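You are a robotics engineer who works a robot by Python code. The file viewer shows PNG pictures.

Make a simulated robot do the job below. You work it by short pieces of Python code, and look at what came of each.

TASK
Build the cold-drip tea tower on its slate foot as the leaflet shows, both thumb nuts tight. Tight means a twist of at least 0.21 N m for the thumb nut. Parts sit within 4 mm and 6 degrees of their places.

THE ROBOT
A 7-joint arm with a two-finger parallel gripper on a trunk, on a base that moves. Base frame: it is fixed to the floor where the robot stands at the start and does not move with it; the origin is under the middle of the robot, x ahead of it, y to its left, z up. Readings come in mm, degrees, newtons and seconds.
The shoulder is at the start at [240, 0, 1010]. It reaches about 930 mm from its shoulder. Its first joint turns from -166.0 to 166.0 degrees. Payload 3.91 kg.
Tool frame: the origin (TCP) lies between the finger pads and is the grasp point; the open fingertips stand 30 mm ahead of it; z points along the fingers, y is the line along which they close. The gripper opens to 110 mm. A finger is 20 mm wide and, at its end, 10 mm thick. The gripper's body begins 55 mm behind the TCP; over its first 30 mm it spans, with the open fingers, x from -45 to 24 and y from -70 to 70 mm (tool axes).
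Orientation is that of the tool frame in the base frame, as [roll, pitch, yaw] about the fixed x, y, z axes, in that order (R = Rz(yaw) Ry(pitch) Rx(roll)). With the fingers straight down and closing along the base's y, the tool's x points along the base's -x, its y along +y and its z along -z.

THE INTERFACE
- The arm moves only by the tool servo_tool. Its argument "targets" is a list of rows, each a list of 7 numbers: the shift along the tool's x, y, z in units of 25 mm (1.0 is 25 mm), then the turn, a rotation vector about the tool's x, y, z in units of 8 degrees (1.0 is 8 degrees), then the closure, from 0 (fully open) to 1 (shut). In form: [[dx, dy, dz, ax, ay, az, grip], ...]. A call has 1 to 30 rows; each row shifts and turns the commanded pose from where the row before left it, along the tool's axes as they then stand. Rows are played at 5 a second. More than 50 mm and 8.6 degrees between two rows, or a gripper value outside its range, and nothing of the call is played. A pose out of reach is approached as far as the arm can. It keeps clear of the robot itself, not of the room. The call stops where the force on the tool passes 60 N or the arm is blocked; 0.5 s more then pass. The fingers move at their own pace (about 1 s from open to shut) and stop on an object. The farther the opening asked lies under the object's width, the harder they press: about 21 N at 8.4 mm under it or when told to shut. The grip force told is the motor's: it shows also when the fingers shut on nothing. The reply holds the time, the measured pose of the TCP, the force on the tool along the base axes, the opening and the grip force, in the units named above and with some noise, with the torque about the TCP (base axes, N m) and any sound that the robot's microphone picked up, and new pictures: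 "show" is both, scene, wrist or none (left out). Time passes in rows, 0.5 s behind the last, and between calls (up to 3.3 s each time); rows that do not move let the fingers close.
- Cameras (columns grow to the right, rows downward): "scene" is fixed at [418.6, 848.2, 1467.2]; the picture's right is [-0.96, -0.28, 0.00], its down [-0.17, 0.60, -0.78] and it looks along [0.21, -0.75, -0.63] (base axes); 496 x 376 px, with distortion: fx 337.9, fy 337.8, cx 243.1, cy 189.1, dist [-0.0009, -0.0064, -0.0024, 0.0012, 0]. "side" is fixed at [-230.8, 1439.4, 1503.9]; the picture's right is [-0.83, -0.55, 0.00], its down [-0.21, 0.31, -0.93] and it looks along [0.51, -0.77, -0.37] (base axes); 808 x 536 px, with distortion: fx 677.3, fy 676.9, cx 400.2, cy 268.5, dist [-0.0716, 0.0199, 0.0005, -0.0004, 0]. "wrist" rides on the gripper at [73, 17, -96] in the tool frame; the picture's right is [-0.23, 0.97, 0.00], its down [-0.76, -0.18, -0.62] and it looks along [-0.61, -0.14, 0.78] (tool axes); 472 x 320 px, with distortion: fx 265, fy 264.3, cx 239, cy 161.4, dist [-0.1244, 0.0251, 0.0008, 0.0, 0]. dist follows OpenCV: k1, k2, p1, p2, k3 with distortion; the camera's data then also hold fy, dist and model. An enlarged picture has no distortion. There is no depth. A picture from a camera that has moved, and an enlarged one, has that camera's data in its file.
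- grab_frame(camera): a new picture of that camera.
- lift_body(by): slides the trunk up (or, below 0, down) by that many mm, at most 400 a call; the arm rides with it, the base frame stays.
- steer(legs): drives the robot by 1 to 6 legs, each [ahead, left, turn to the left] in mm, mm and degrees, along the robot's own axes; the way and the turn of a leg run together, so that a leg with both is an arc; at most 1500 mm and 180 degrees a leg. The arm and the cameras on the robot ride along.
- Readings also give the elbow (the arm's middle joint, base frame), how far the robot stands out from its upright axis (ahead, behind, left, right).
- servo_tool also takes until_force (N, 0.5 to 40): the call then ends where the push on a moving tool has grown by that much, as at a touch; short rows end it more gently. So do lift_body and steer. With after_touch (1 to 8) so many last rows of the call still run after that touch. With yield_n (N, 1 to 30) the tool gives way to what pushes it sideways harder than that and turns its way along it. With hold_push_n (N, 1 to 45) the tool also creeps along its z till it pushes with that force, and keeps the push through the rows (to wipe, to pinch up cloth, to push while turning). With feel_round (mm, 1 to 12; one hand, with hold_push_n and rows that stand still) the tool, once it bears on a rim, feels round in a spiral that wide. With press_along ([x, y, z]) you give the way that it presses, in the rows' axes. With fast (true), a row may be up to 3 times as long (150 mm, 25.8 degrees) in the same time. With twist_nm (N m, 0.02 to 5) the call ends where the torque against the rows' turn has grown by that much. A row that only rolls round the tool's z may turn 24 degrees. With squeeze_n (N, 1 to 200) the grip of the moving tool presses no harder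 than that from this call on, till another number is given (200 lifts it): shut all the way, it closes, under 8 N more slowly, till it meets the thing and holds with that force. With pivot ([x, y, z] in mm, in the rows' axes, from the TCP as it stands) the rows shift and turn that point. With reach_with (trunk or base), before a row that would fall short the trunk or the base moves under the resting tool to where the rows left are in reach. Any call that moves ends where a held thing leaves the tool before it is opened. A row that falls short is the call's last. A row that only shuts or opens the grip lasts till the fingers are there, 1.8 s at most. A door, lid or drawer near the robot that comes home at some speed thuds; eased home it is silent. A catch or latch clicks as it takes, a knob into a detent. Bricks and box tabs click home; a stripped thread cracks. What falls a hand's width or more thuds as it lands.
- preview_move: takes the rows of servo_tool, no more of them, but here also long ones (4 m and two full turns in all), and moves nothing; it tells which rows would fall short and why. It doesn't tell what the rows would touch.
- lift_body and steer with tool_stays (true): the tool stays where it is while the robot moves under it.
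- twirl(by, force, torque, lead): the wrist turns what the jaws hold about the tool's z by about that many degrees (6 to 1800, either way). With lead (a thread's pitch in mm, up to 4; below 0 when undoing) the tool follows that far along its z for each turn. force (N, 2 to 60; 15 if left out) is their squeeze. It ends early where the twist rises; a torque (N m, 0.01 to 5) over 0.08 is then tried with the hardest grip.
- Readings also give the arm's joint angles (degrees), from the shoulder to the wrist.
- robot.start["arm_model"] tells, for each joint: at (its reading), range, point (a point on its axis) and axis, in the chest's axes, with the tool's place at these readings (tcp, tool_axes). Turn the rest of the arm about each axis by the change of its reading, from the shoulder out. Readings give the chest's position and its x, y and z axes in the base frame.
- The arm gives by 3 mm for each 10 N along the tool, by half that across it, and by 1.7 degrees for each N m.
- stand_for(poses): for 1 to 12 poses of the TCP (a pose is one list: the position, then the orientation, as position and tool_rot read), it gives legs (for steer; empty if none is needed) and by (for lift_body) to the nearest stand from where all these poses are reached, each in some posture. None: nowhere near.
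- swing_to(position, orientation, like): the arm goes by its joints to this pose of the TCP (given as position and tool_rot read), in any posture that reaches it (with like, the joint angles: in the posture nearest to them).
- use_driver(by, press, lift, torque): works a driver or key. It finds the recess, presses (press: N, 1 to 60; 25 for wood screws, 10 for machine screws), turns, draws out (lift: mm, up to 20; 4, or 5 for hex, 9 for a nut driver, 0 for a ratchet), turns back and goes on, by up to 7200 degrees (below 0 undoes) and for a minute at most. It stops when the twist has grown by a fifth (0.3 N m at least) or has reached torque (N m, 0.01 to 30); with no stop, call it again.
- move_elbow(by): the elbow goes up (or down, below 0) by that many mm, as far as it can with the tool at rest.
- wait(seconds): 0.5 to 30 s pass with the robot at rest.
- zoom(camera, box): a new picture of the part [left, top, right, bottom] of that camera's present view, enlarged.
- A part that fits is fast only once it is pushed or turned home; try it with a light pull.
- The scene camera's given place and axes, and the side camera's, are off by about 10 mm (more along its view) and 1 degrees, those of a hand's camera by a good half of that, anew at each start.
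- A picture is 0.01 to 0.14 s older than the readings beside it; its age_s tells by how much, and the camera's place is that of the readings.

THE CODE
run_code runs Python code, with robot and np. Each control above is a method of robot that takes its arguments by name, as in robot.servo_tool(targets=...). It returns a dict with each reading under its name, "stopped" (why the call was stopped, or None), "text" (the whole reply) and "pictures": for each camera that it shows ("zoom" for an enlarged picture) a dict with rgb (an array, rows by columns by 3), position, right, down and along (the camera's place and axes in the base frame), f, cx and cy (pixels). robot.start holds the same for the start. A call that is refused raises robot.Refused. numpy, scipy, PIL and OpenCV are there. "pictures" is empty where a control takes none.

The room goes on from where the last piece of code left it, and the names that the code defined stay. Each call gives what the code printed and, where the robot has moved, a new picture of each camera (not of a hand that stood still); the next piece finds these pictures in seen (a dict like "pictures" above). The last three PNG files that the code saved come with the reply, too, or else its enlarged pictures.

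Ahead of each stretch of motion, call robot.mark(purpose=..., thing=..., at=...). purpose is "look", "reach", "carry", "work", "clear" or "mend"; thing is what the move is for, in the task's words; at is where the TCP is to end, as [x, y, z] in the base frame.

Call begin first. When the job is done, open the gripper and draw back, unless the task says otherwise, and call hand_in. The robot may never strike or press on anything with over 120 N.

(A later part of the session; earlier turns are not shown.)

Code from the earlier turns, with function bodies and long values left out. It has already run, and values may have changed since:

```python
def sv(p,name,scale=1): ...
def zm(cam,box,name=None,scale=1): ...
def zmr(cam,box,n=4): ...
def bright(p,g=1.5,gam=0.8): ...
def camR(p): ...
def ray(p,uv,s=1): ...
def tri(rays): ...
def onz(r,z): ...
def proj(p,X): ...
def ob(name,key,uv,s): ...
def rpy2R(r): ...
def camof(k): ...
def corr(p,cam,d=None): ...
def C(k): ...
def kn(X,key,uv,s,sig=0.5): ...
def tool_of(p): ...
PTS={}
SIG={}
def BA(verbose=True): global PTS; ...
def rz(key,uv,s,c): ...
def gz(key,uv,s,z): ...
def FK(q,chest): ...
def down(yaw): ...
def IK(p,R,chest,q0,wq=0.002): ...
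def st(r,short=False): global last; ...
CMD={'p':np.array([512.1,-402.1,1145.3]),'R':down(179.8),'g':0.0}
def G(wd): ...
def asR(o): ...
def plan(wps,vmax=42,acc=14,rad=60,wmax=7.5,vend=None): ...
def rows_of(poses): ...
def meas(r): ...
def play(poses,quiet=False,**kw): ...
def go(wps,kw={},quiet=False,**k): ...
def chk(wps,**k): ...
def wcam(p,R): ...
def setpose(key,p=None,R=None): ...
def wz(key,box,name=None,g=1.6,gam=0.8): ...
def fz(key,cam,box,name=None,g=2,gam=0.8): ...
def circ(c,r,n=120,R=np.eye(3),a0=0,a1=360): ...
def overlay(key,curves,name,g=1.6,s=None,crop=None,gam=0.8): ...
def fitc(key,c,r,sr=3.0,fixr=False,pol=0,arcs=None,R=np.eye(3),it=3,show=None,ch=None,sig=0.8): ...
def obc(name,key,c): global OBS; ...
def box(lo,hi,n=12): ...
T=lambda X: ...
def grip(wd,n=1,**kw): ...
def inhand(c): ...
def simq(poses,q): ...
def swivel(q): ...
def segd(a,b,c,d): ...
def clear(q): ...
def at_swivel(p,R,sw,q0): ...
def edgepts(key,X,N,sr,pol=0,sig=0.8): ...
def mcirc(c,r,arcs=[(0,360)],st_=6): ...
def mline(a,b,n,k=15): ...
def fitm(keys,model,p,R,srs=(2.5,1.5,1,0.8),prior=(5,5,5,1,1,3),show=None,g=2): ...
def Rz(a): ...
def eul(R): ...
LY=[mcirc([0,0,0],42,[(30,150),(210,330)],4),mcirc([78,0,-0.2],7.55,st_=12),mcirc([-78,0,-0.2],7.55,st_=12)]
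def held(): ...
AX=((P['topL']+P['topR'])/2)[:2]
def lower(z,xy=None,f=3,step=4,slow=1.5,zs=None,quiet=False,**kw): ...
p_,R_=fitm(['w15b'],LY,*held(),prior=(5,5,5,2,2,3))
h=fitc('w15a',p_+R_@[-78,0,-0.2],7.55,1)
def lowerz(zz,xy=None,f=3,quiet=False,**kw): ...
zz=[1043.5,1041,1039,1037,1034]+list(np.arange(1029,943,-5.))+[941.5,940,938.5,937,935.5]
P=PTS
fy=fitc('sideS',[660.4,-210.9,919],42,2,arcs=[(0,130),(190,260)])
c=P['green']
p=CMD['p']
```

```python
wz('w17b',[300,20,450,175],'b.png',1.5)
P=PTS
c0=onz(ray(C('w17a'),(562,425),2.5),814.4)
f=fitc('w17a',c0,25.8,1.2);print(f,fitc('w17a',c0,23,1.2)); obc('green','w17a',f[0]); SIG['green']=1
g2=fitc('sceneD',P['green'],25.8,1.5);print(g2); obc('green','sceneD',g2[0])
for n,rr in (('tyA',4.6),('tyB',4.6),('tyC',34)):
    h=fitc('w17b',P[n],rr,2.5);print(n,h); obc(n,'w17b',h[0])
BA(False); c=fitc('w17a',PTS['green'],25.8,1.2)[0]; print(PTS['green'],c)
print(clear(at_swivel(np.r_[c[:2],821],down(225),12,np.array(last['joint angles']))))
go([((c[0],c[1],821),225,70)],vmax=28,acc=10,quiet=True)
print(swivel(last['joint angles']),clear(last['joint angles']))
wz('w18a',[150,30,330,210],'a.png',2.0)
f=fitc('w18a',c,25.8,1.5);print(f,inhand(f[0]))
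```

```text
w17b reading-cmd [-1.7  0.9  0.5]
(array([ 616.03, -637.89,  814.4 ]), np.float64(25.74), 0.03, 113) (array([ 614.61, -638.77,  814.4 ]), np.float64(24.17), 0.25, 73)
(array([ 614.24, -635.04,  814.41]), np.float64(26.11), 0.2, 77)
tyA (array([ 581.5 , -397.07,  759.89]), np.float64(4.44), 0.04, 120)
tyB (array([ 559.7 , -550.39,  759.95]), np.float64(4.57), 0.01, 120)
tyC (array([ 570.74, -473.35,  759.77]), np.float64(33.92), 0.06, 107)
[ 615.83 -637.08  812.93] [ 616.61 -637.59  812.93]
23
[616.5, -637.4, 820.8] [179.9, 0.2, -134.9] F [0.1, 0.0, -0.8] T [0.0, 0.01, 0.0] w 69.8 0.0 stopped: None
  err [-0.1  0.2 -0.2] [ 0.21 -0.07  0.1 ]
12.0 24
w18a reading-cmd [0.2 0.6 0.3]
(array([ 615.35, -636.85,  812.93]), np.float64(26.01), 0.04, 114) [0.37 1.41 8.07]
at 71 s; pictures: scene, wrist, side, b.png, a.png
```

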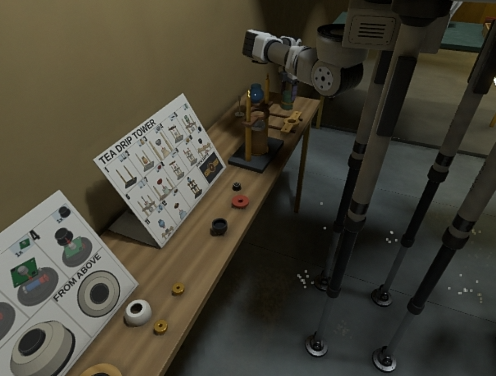

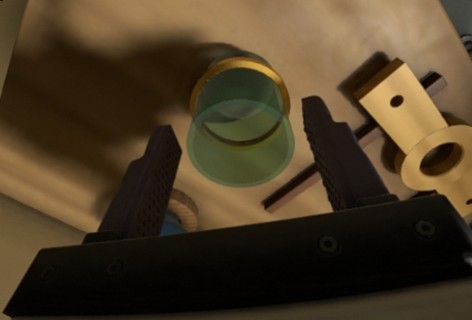

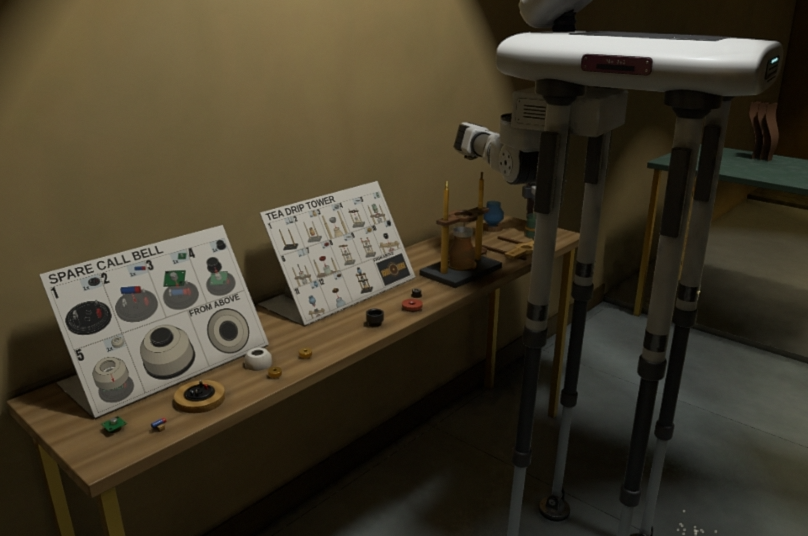

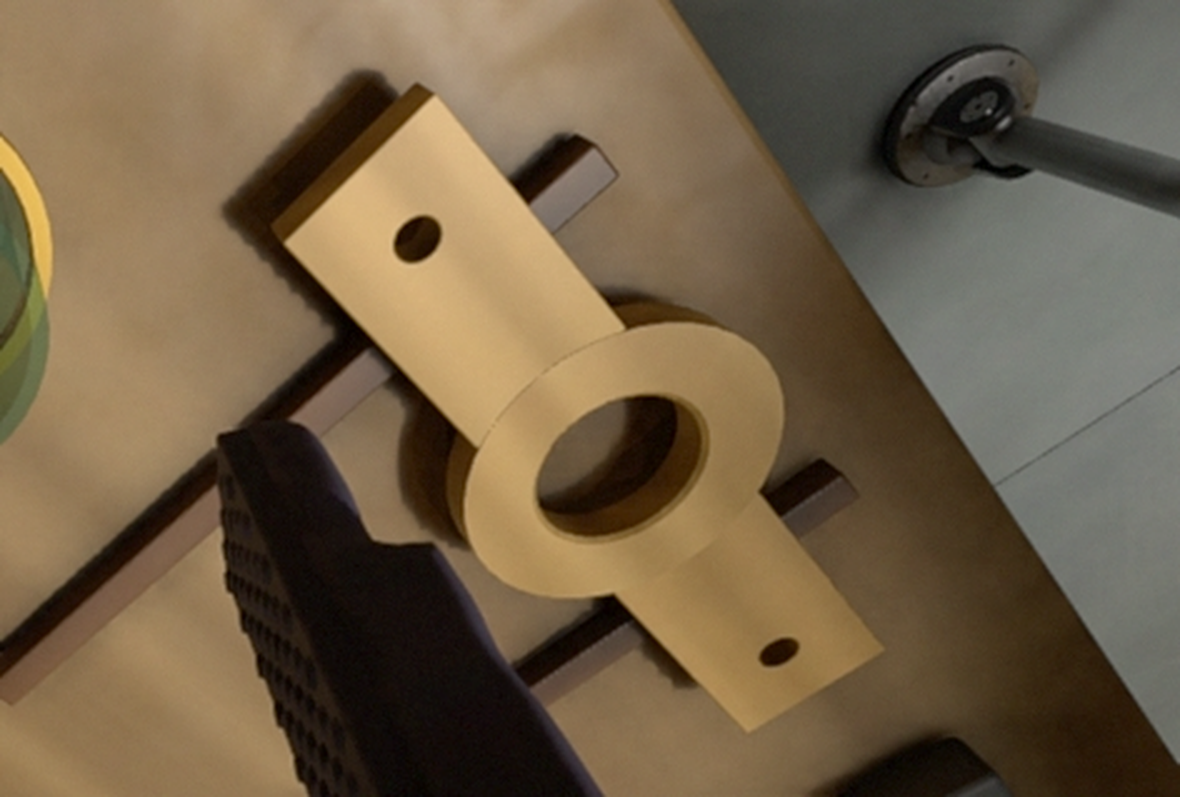

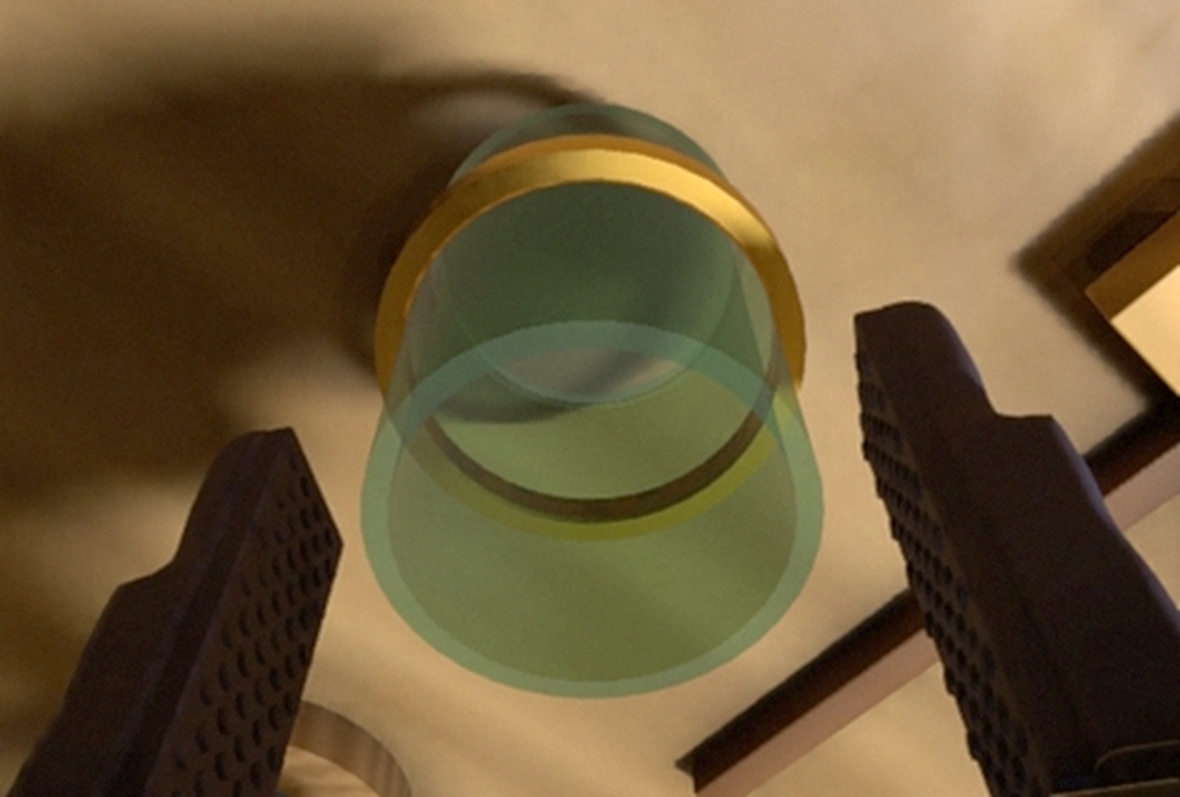

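```python
r=grip(38)
assert 48<r['gripper_width']<54
wz('w18b',[150,30,330,210],None)
GR=[mcirc([0,0,0],26,st_=4),mcirc([0,0,0],23.1,st_=4),mcirc([0,0,-39.6],30,[(130,310)],4),mcirc([0,0,-73.5],26,[(185,255)],4)]
p_,R_=fitm(['w18b'],GR,T(np.array([0.4,0,8.0])),np.eye(3),srs=(1.2,1,.8),prior=(5,5,5,1,1,.01),show=['a.png']);print(p_,eul(R_),inhand(p_))
HOLD=(CMD['R'].T@(p_-CMD['p']),CMD['R'].T@R_)
t=AX-(down(232)@HOLD[0])[:2];c=CMD['p']
robot.mark(purpose='carry',thing='chamber',at=[t[0],t[1],973])
go([((c[0],c[1],930),None),((c[0]+22,c[1]+190,1145),229),((t[0],t[1],1145),232),((t[0],t[1],1010),232)],rad=[70,80,35])
wz('w19a',[130,0,350,200],'b.png',2.0)
fz('sideT','side',[440,185,490,230],'c.png',2.5)
```

```text
[616.4, -637.3, 820.8] [179.9, 0.2, -134.9] F [-0.6, 0.9, 0.4] T [0.04, 0.02, -0.04] w 51.1 20.6 stopped: None
  err [-0.2  0.3 -0.2] [ 0.21 -0.07  0.1 ]
w18b reading-cmd [0.1 0.7 0.3]
  fit: n 219 median px 0.16 sd [0.04 0.04 0.06 0.07 0.06 0.01]
[ 616.74 -637.94  812.84] [-0.   -0.02  0.  ] [ 0.16 -0.34  8.16]
time_s: 76.9
position: [659.9, -211.1, 1010.2]
tool_rot: [-179.9, 0.1, -127.9]
ft_force: [0.6, 0.2, -0.6]
wrist_torque: [0.01, -0.02, 0.03]
gripper_width: 51.1
grasp_force: 21.3
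joint angles: [-41.6, 99.4, 76.7, 142.5, 74.0, 90.5, 25.8]
elbow: [702.0, 148.5, 1204.8]
joints allow a turn about the tool's z of: [150.0, -200.0]
trunk travel left (down, up): [-651.0, 31.0]
robot x, y, heading: [171.2, -59.3, 0.1]
stands out: [598.0, 340.0, 340.0, 340.0]
chest position: [313.9, -61.4, 1135.9]
chest axes: [[1.0, -0.0015, 0.0], [0.0015, 1.0, 0.0001], [0.0, -0.0001, 1.0]]
  err [-0.3 -0.5  0.2] [ 0.02 -0.14  0.1 ]
w19a reading-cmd [-0.5  2.1 -0.1]
at 77 s; pictures: scene, wrist, side, a.png, b.png, c.png
```

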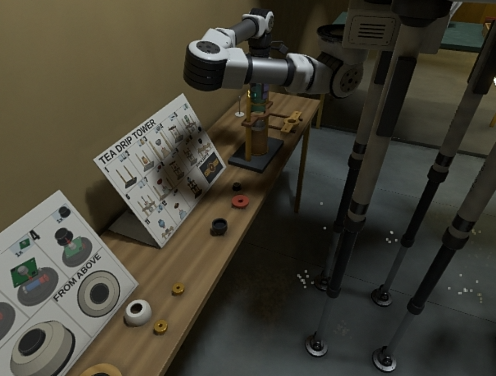

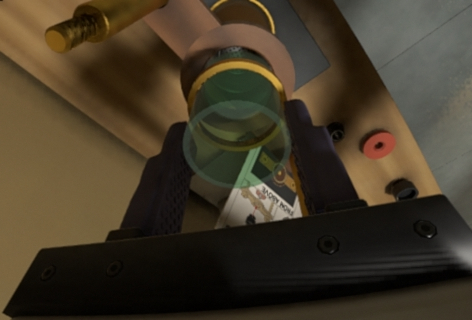

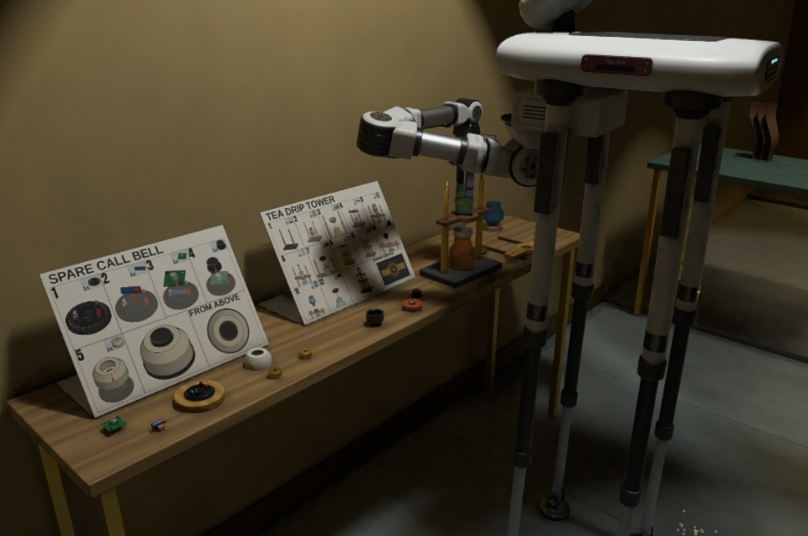

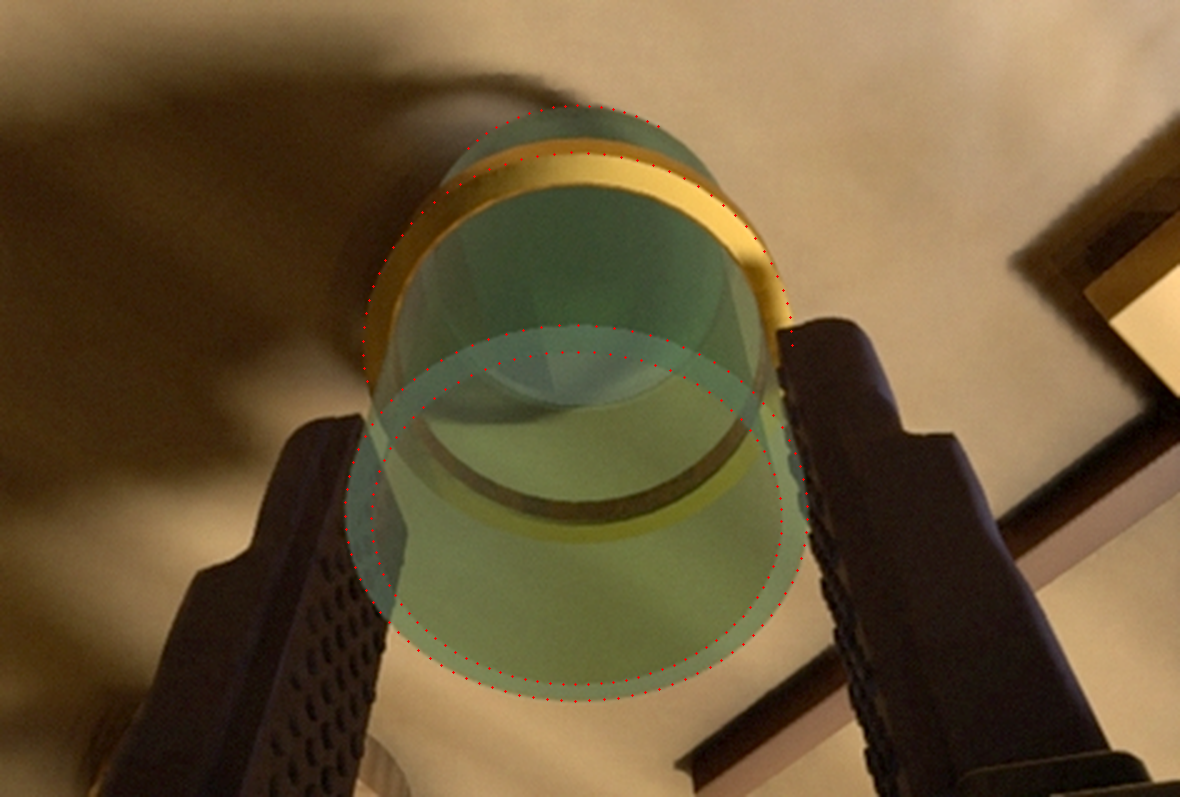

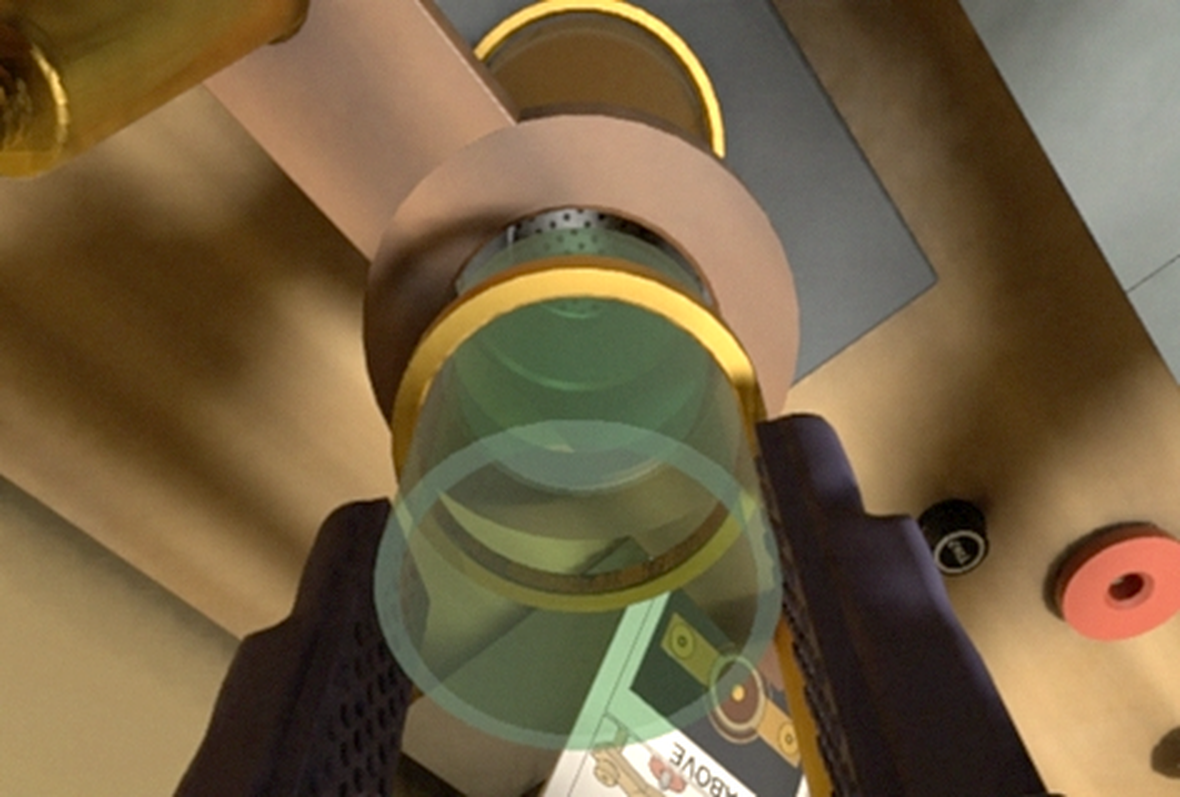

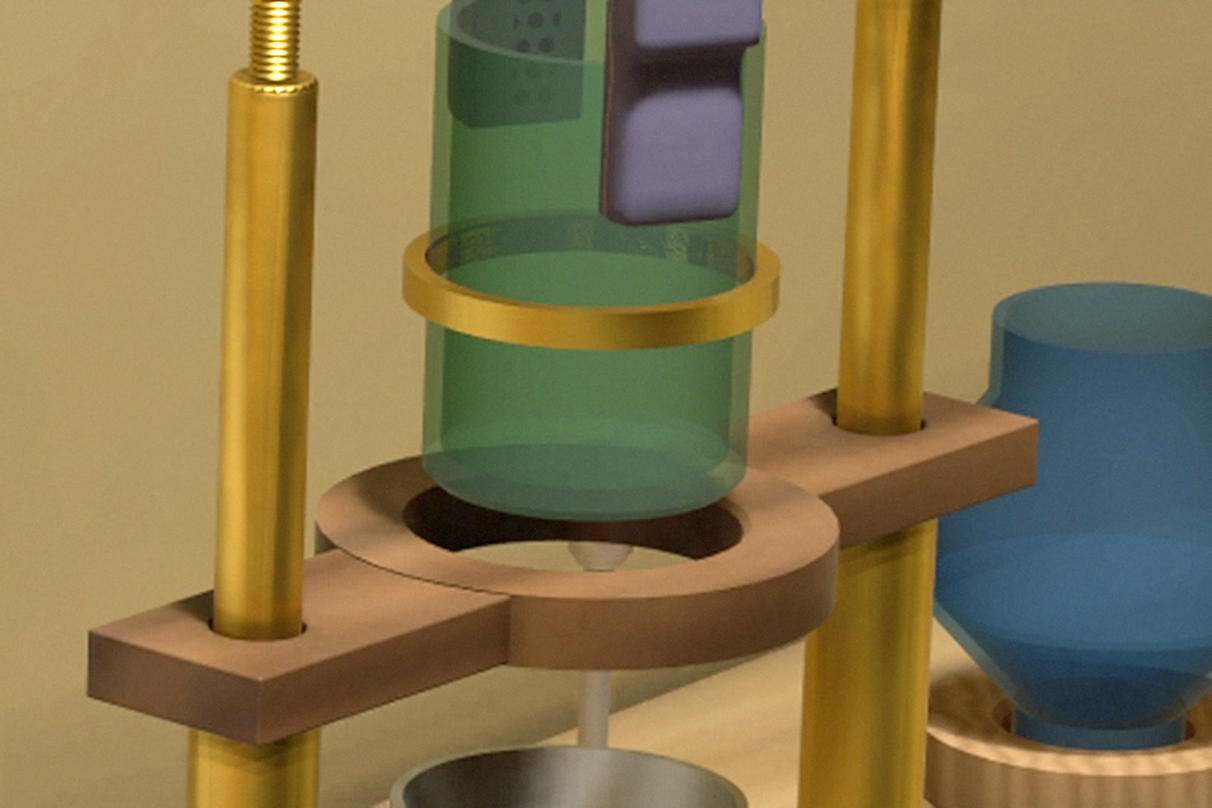

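```python
print([rz('sideT',uv,1.5,AX) for uv in [(315,522),(839,530),(422,463),(747,470),(402,260),(781,266),(437,20),(767,25),(403,522),(743,528)]])
p_,R_=fitm(['w19a'],GR,*held(),srs=(1.2,1,.8),prior=(5,5,5,2,2,.01));print(p_,eul(R_),inhand(p_),'base',p_+R_@[0,0,-73.5])
print(fitc('w19a',np.r_[AX,919.5],42,2,arcs=[(120,240),(280,330)],show='a.png'),fitc('w19a',np.r_[AX,919.5],42,2,fixr=True,arcs=[(120,240),(280,330)]))
```

```text
[(-42.2, 918.4), (41.8, 919.8), (-25.3, 928.7), (26.7, 929.2), (-29.6, 962.4), (30.6, 963.2), (-25.3, 1001.8), (26.7, 1002.5), (-28.0, 918.7), (26.4, 919.5)]
  fit: n 229 median px 0.23 sd [0.05 0.04 0.08 0.08 0.07 0.01]
[ 660.32 -211.03 1001.93] [0.04 0.   7.  ] [ 0.23 -0.35  8.07] base [ 660.31 -210.99  928.44]
(array([ 660.8 , -210.68,  919.5 ]), np.float64(41.96), 0.05, 56) (array([ 660.83, -210.65,  919.5 ]), 42, 0.05, 56)
at 77 s; pictures: a.png
```

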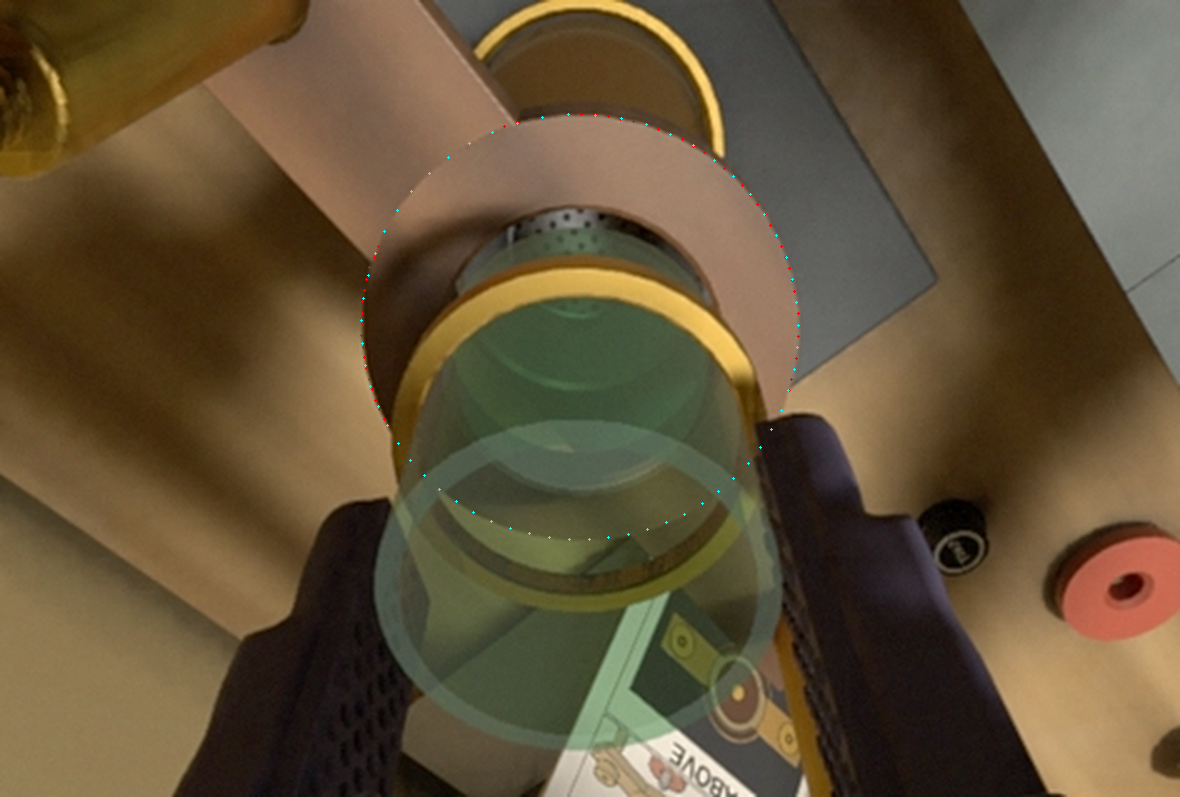

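```python
r=lowerz([1007,1004,1002,1000,998,995,991,987,983,979,976.5,975,973.5,972,970.5,969],xy=CMD['p'][:2]+[0.7,0.4])
fz('sideT2','side',[440,185,490,230],'c.png',2.5)
```

```text
time_s: 80.5
position: [661.0, -211.6, 972.7]
tool_rot: [-179.9, 0.1, -127.9]
ft_force: [0.7, 0.5, 0.4]
wrist_torque: [0.02, -0.02, -0.01]
gripper_width: 51.1
grasp_force: 21.2
joint angles: [-41.3, 97.4, 83.6, 143.7, 80.6, 87.9, 25.2]
elbow: [704.3, 150.7, 1186.1]
joints allow a turn about the tool's z of: [150.0, -200.0]
trunk travel left (down, up): [-651.0, 31.0]
robot x, y, heading: [171.2, -59.3, 0.1]
stands out: [599.0, 340.0, 340.0, 340.0]
chest position: [313.8, -61.3, 1135.9]
chest axes: [[1.0, -0.0015, 0.0001], [0.0015, 1.0, 0.0], [-0.0001, 0.0, 1.0]]
stopped in row 16: the force on the tool changed by as much as was asked; the commanded pose now lies on the row's line, as far along as the tool got
  err [ 0.1 -1.4  0.5]
at 81 s; pictures: scene, wrist, side, c.png
```

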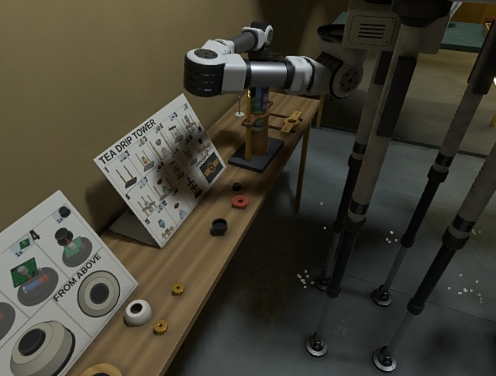

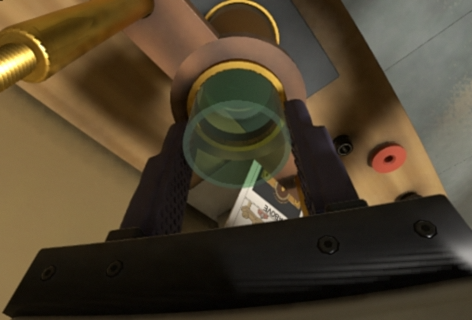

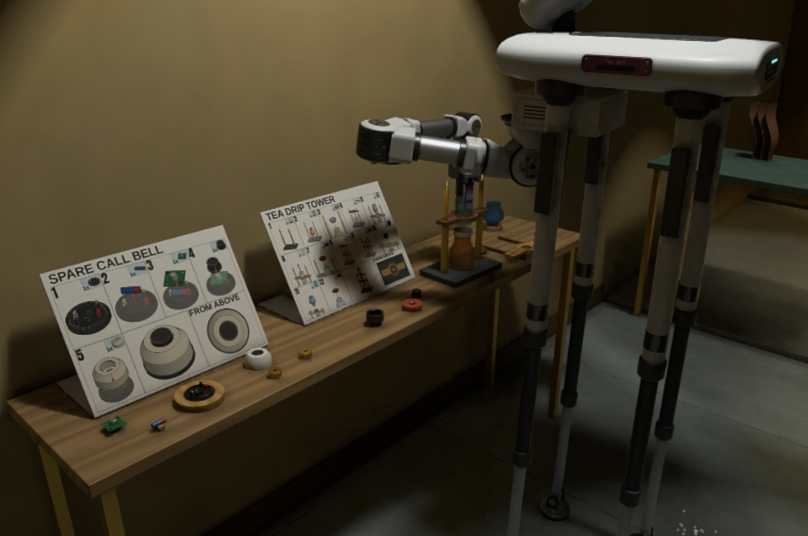

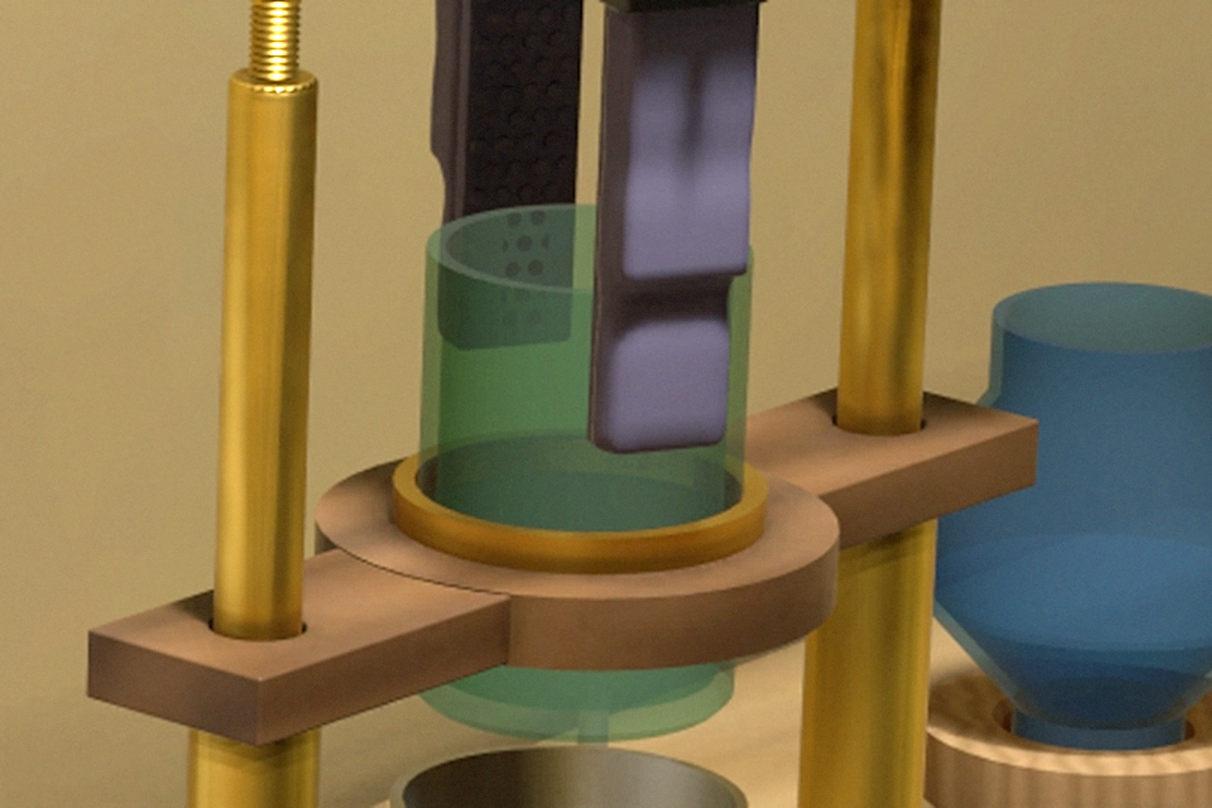

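```python
print('rear edge',[gz('w12a',uv,2.5,739.3).round() for uv in [(0,425),(160,570),(430,790)]],[gz('w12a',uv,2.5,739.3).round() for uv in [(10,395),(170,545)]])
print('filter',[rz('sideH',uv,1.5,PTS['filt']) for uv in [(434,508),(470,508),(432,563),(468,563),(378,752),(508,752),(378,762)]])
robot.mark(purpose='clear',thing='chamber',at=[661,-210.3,1085])
grip(68)
c=PTS['filt']; p=CMD['p']
robot.mark(purpose='reach',thing='filter',at=[c[0],c[1],843])
go([((p[0],p[1],1085),None,68),((c[0]-25,c[1]+45,1070),192,42),((c[0],c[1],980),186,36),((c[0],c[1],885),186,36)],rad=[40,70,40])
print(swivel(last['joint angles']),clear(last['joint angles']))
wz('w20a',[175,25,305,145],'a.png',1.6)
fz('sideU','side',[445,190,490,245],'b.png',2.5)
```

```text
rear edge [array([ 911., -379.,  739.]), array([ 920., -338.,  739.]), array([ 934., -248.,  739.])] [array([ 903., -381.,  739.]), array([ 912., -340.,  739.])]
filter [(-5.9, 830.0), (6.2, 830.4), (-5.9, 810.6), (6.3, 811.0), (-21.7, 742.5), (22.5, 744.2), (-21.6, 738.9)]
[661.0, -211.6, 972.6] [-179.9, 0.1, -127.9] F [-0.3, -0.4, -0.1] T [-0.01, -0.03, 0.0] w 68.2 0.1 stopped: None
  err [ 0.1 -1.4  0.4] [ 0.02 -0.14  0.1 ]
time_s: 85.4
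position: [813.8, -507.8, 884.6]
tool_rot: [179.7, 0.0, -174.0]
ft_force: [-0.4, -0.3, -0.4]
wrist_torque: [-0.01, -0.02, -0.01]
gripper_width: 36.3
grasp_force: 0.1
joint angles: [9.0, 88.9, 95.4, 78.5, 90.1, 84.8, 86.3]
elbow: [763.6, -152.0, 1125.5]
joints allow a turn about the tool's z of: [80.0, -260.0]
trunk travel left (down, up): [-651.0, 31.0]
robot x, y, heading: [171.2, -59.3, 0.1]
stands out: [687.0, 340.0, 340.0, 505.0]
chest position: [313.8, -61.3, 1135.9]
chest axes: [[1.0, -0.0015, 0.0], [0.0015, 1.0, -0.0001], [0.0, 0.0001, 1.0]]
  err [-1.1 -1.  -0.4] [0.3  0.03 0.  ]
3.5 40
w20a reading-cmd [0.1 1.2 1. ]
at 85 s; pictures: scene, wrist, side, a.png, b.png
```

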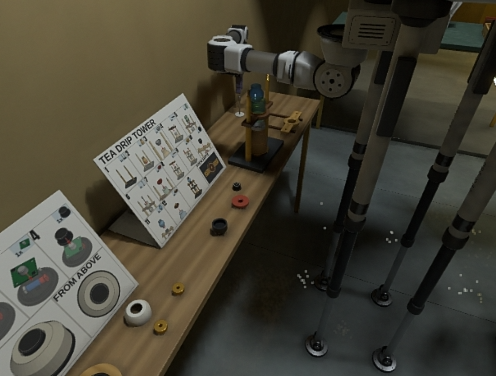

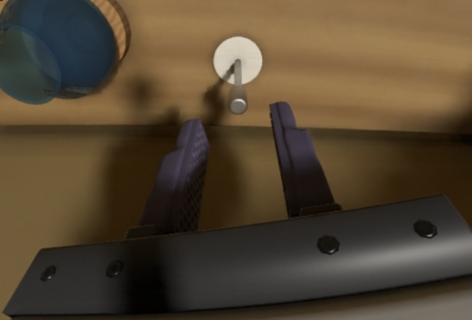

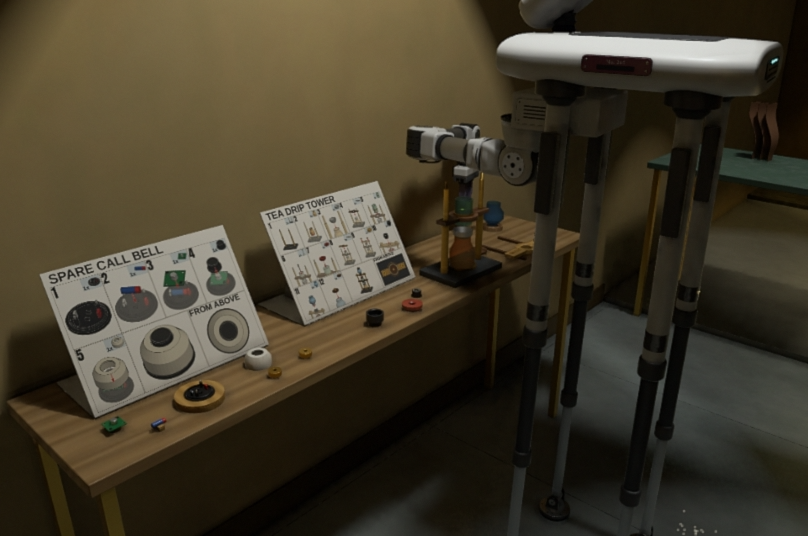

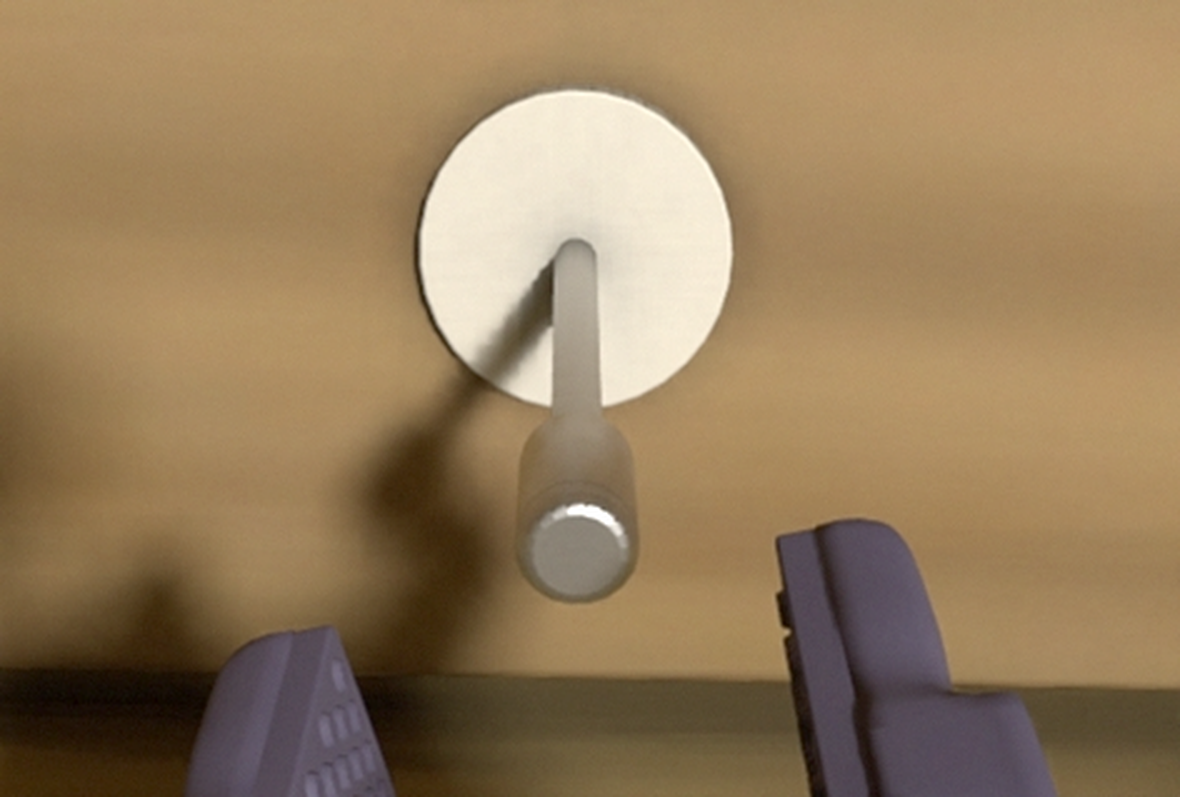

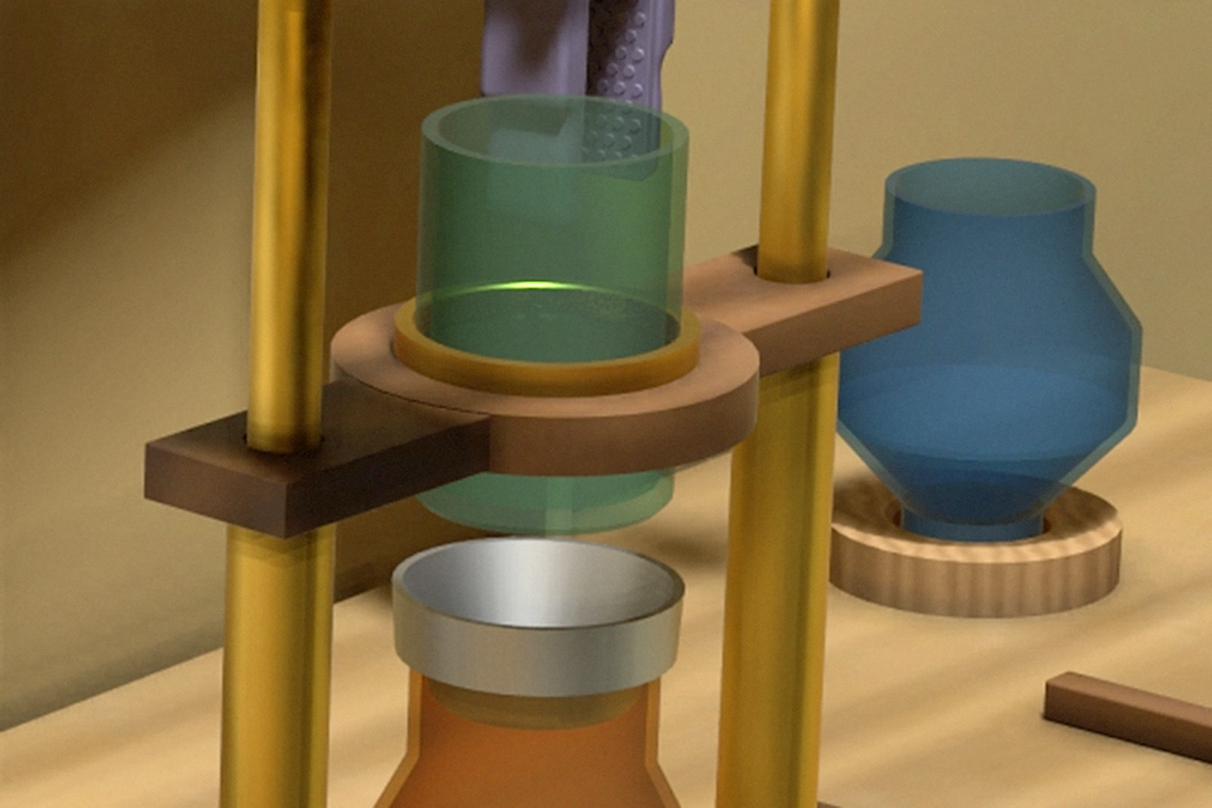

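```python
c=PTS['filt']
fd=fitc('w20a',[c[0],c[1],743.3],22,2.5,pol=-1);k=onz(ray(C('w20a'),(579,557),2.5),830.6);print(fd,k)
print(fitc('sideU',np.r_[AX,964.5],26,1.5),[rz('sideU',uv,1.5,AX) for uv in [(421,128),(689,134)]])
print(clear(at_swivel(np.r_[c[:2],843],down(186),3.5,np.array(last['joint angles']))))
t=(fd[0][:2]+k[:2])/2
go([((t[0],t[1],843),186,30)],vmax=20,acc=10,quiet=True)
print(swivel(last['joint angles']),clear(last['joint angles']))
wz('w21a',[175,25,305,175],'a.png',1.6)
fd=fitc('w21a',[t[0],t[1],743.3],22,2.5,pol=-1);print(fd,inhand(fd[0]))
```

```text
(array([ 815.28, -507.16,  743.3 ]), np.float64(21.58), 0.03, 116) [ 815.9  -506.67  830.6 ]
(array([ 661.22, -212.42,  964.5 ]), np.float64(26.0), 0.14, 99) [(-26.0, 964.6), (25.9, 965.0)]
21
[815.2, -507.8, 845.2] [179.7, 0.1, -174.0] F [0.0, 0.6, 0.4] T [0.0, 0.01, 0.0] w 31.1 0.1 stopped: None
  err [-0.4 -0.9  2.2] [ 0.31 -0.07  0.  ]
3.6 24
w21a reading-cmd [-1.6  0.9  1. ]
(array([ 814.8 , -507.16,  743.3 ]), np.float64(21.51), 0.03, 115) [ 0.81 -0.16 99.7 ]
at 87 s; pictures: scene, wrist, side, a.png
```

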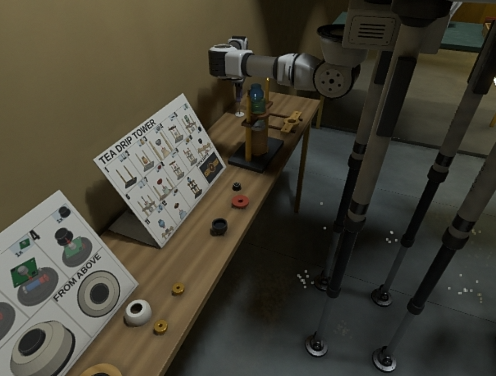

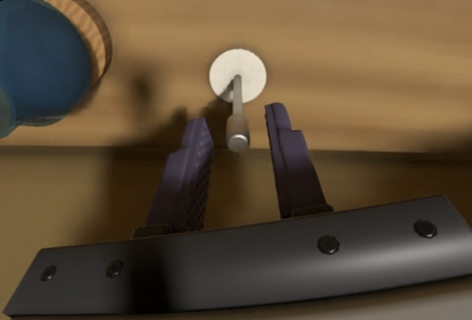

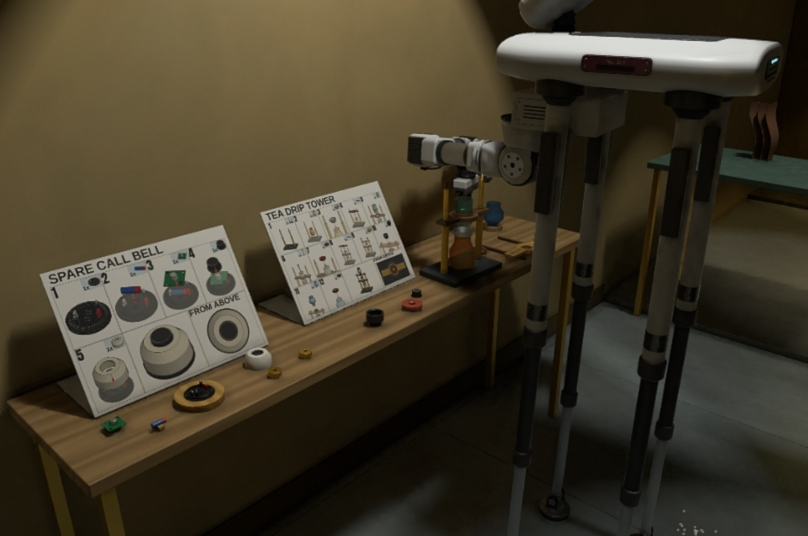

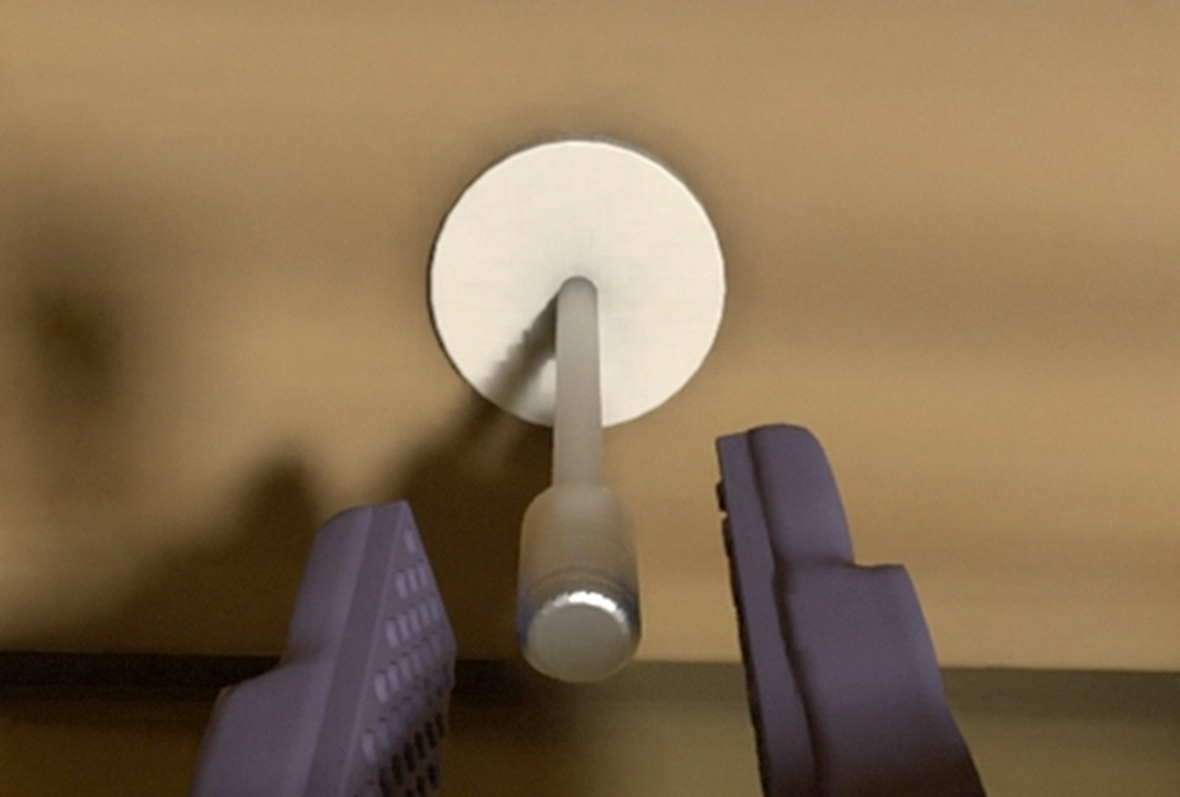

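```python
r=grip(1)
assert 8<r['gripper_width']<14
wz('w21b',[175,25,305,175],None)
fd=fitc('w21b',[t[0],t[1],743.3],21.5,1.5,pol=-1);print(fd,inhand(fd[0])); DH=inhand(fd[0])
CH=np.array([660.6,-210.8]); t=CH-(down(186)@DH)[:2];c=CMD['p']
robot.mark(purpose='carry',thing='filter',at=[t[0],t[1],998])
go([((c[0],c[1],930),None),((775,-290,1098),186),((t[0],t[1],1098),186),((t[0],t[1],1077),186)],rad=[60,90,12],vmax=38,acc=12)
wz('w22a',[175,20,305,160],'a.png',1.6)
fz('sideV','side',[440,170,490,215],'b.png',2.5)
```

```text
[815.2, -507.8, 845.1] [179.7, 0.1, -174.0] F [0.4, -1.3, -0.1] T [-0.01, 0.01, -0.01] w 11.2 20.9 stopped: None
  err [-0.4 -0.9  2.1] [ 0.31 -0.07  0.  ]
w21b reading-cmd [-1.5  0.9  1. ]
(array([ 814.87, -507.14,  743.3 ]), np.float64(21.52), 0.03, 115) [ 0.74 -0.15 99.7 ]
time_s: 91.5
position: [660.3, -210.0, 1077.1]
tool_rot: [179.9, -0.3, -174.1]
ft_force: [-0.1, -0.1, -0.6]
wrist_torque: [0.01, 0.0, 0.01]
gripper_width: 11.2
grasp_force: 21.5
joint angles: [-41.8, 103.5, 65.9, 137.9, 62.9, 95.3, 73.7]
elbow: [693.1, 147.0, 1232.1]
joints allow a turn about the tool's z of: [100.0, -250.0]
trunk travel left (down, up): [-651.0, 31.0]
robot x, y, heading: [171.2, -59.3, 0.1]
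stands out: [593.0, 340.0, 340.0, 340.0]
chest position: [315.0, -59.5, 1135.8]
chest axes: [[1.0, -0.0014, 0.0], [0.0014, 1.0, -0.0001], [0.0, 0.0001, 1.0]]
  err [-1.   0.6  0.1] [ 0.07  0.31 -0.1 ]
w22a reading-cmd [0.1 1.8 1.1]
at 92 s; pictures: scene, wrist, side, a.png, b.png
```

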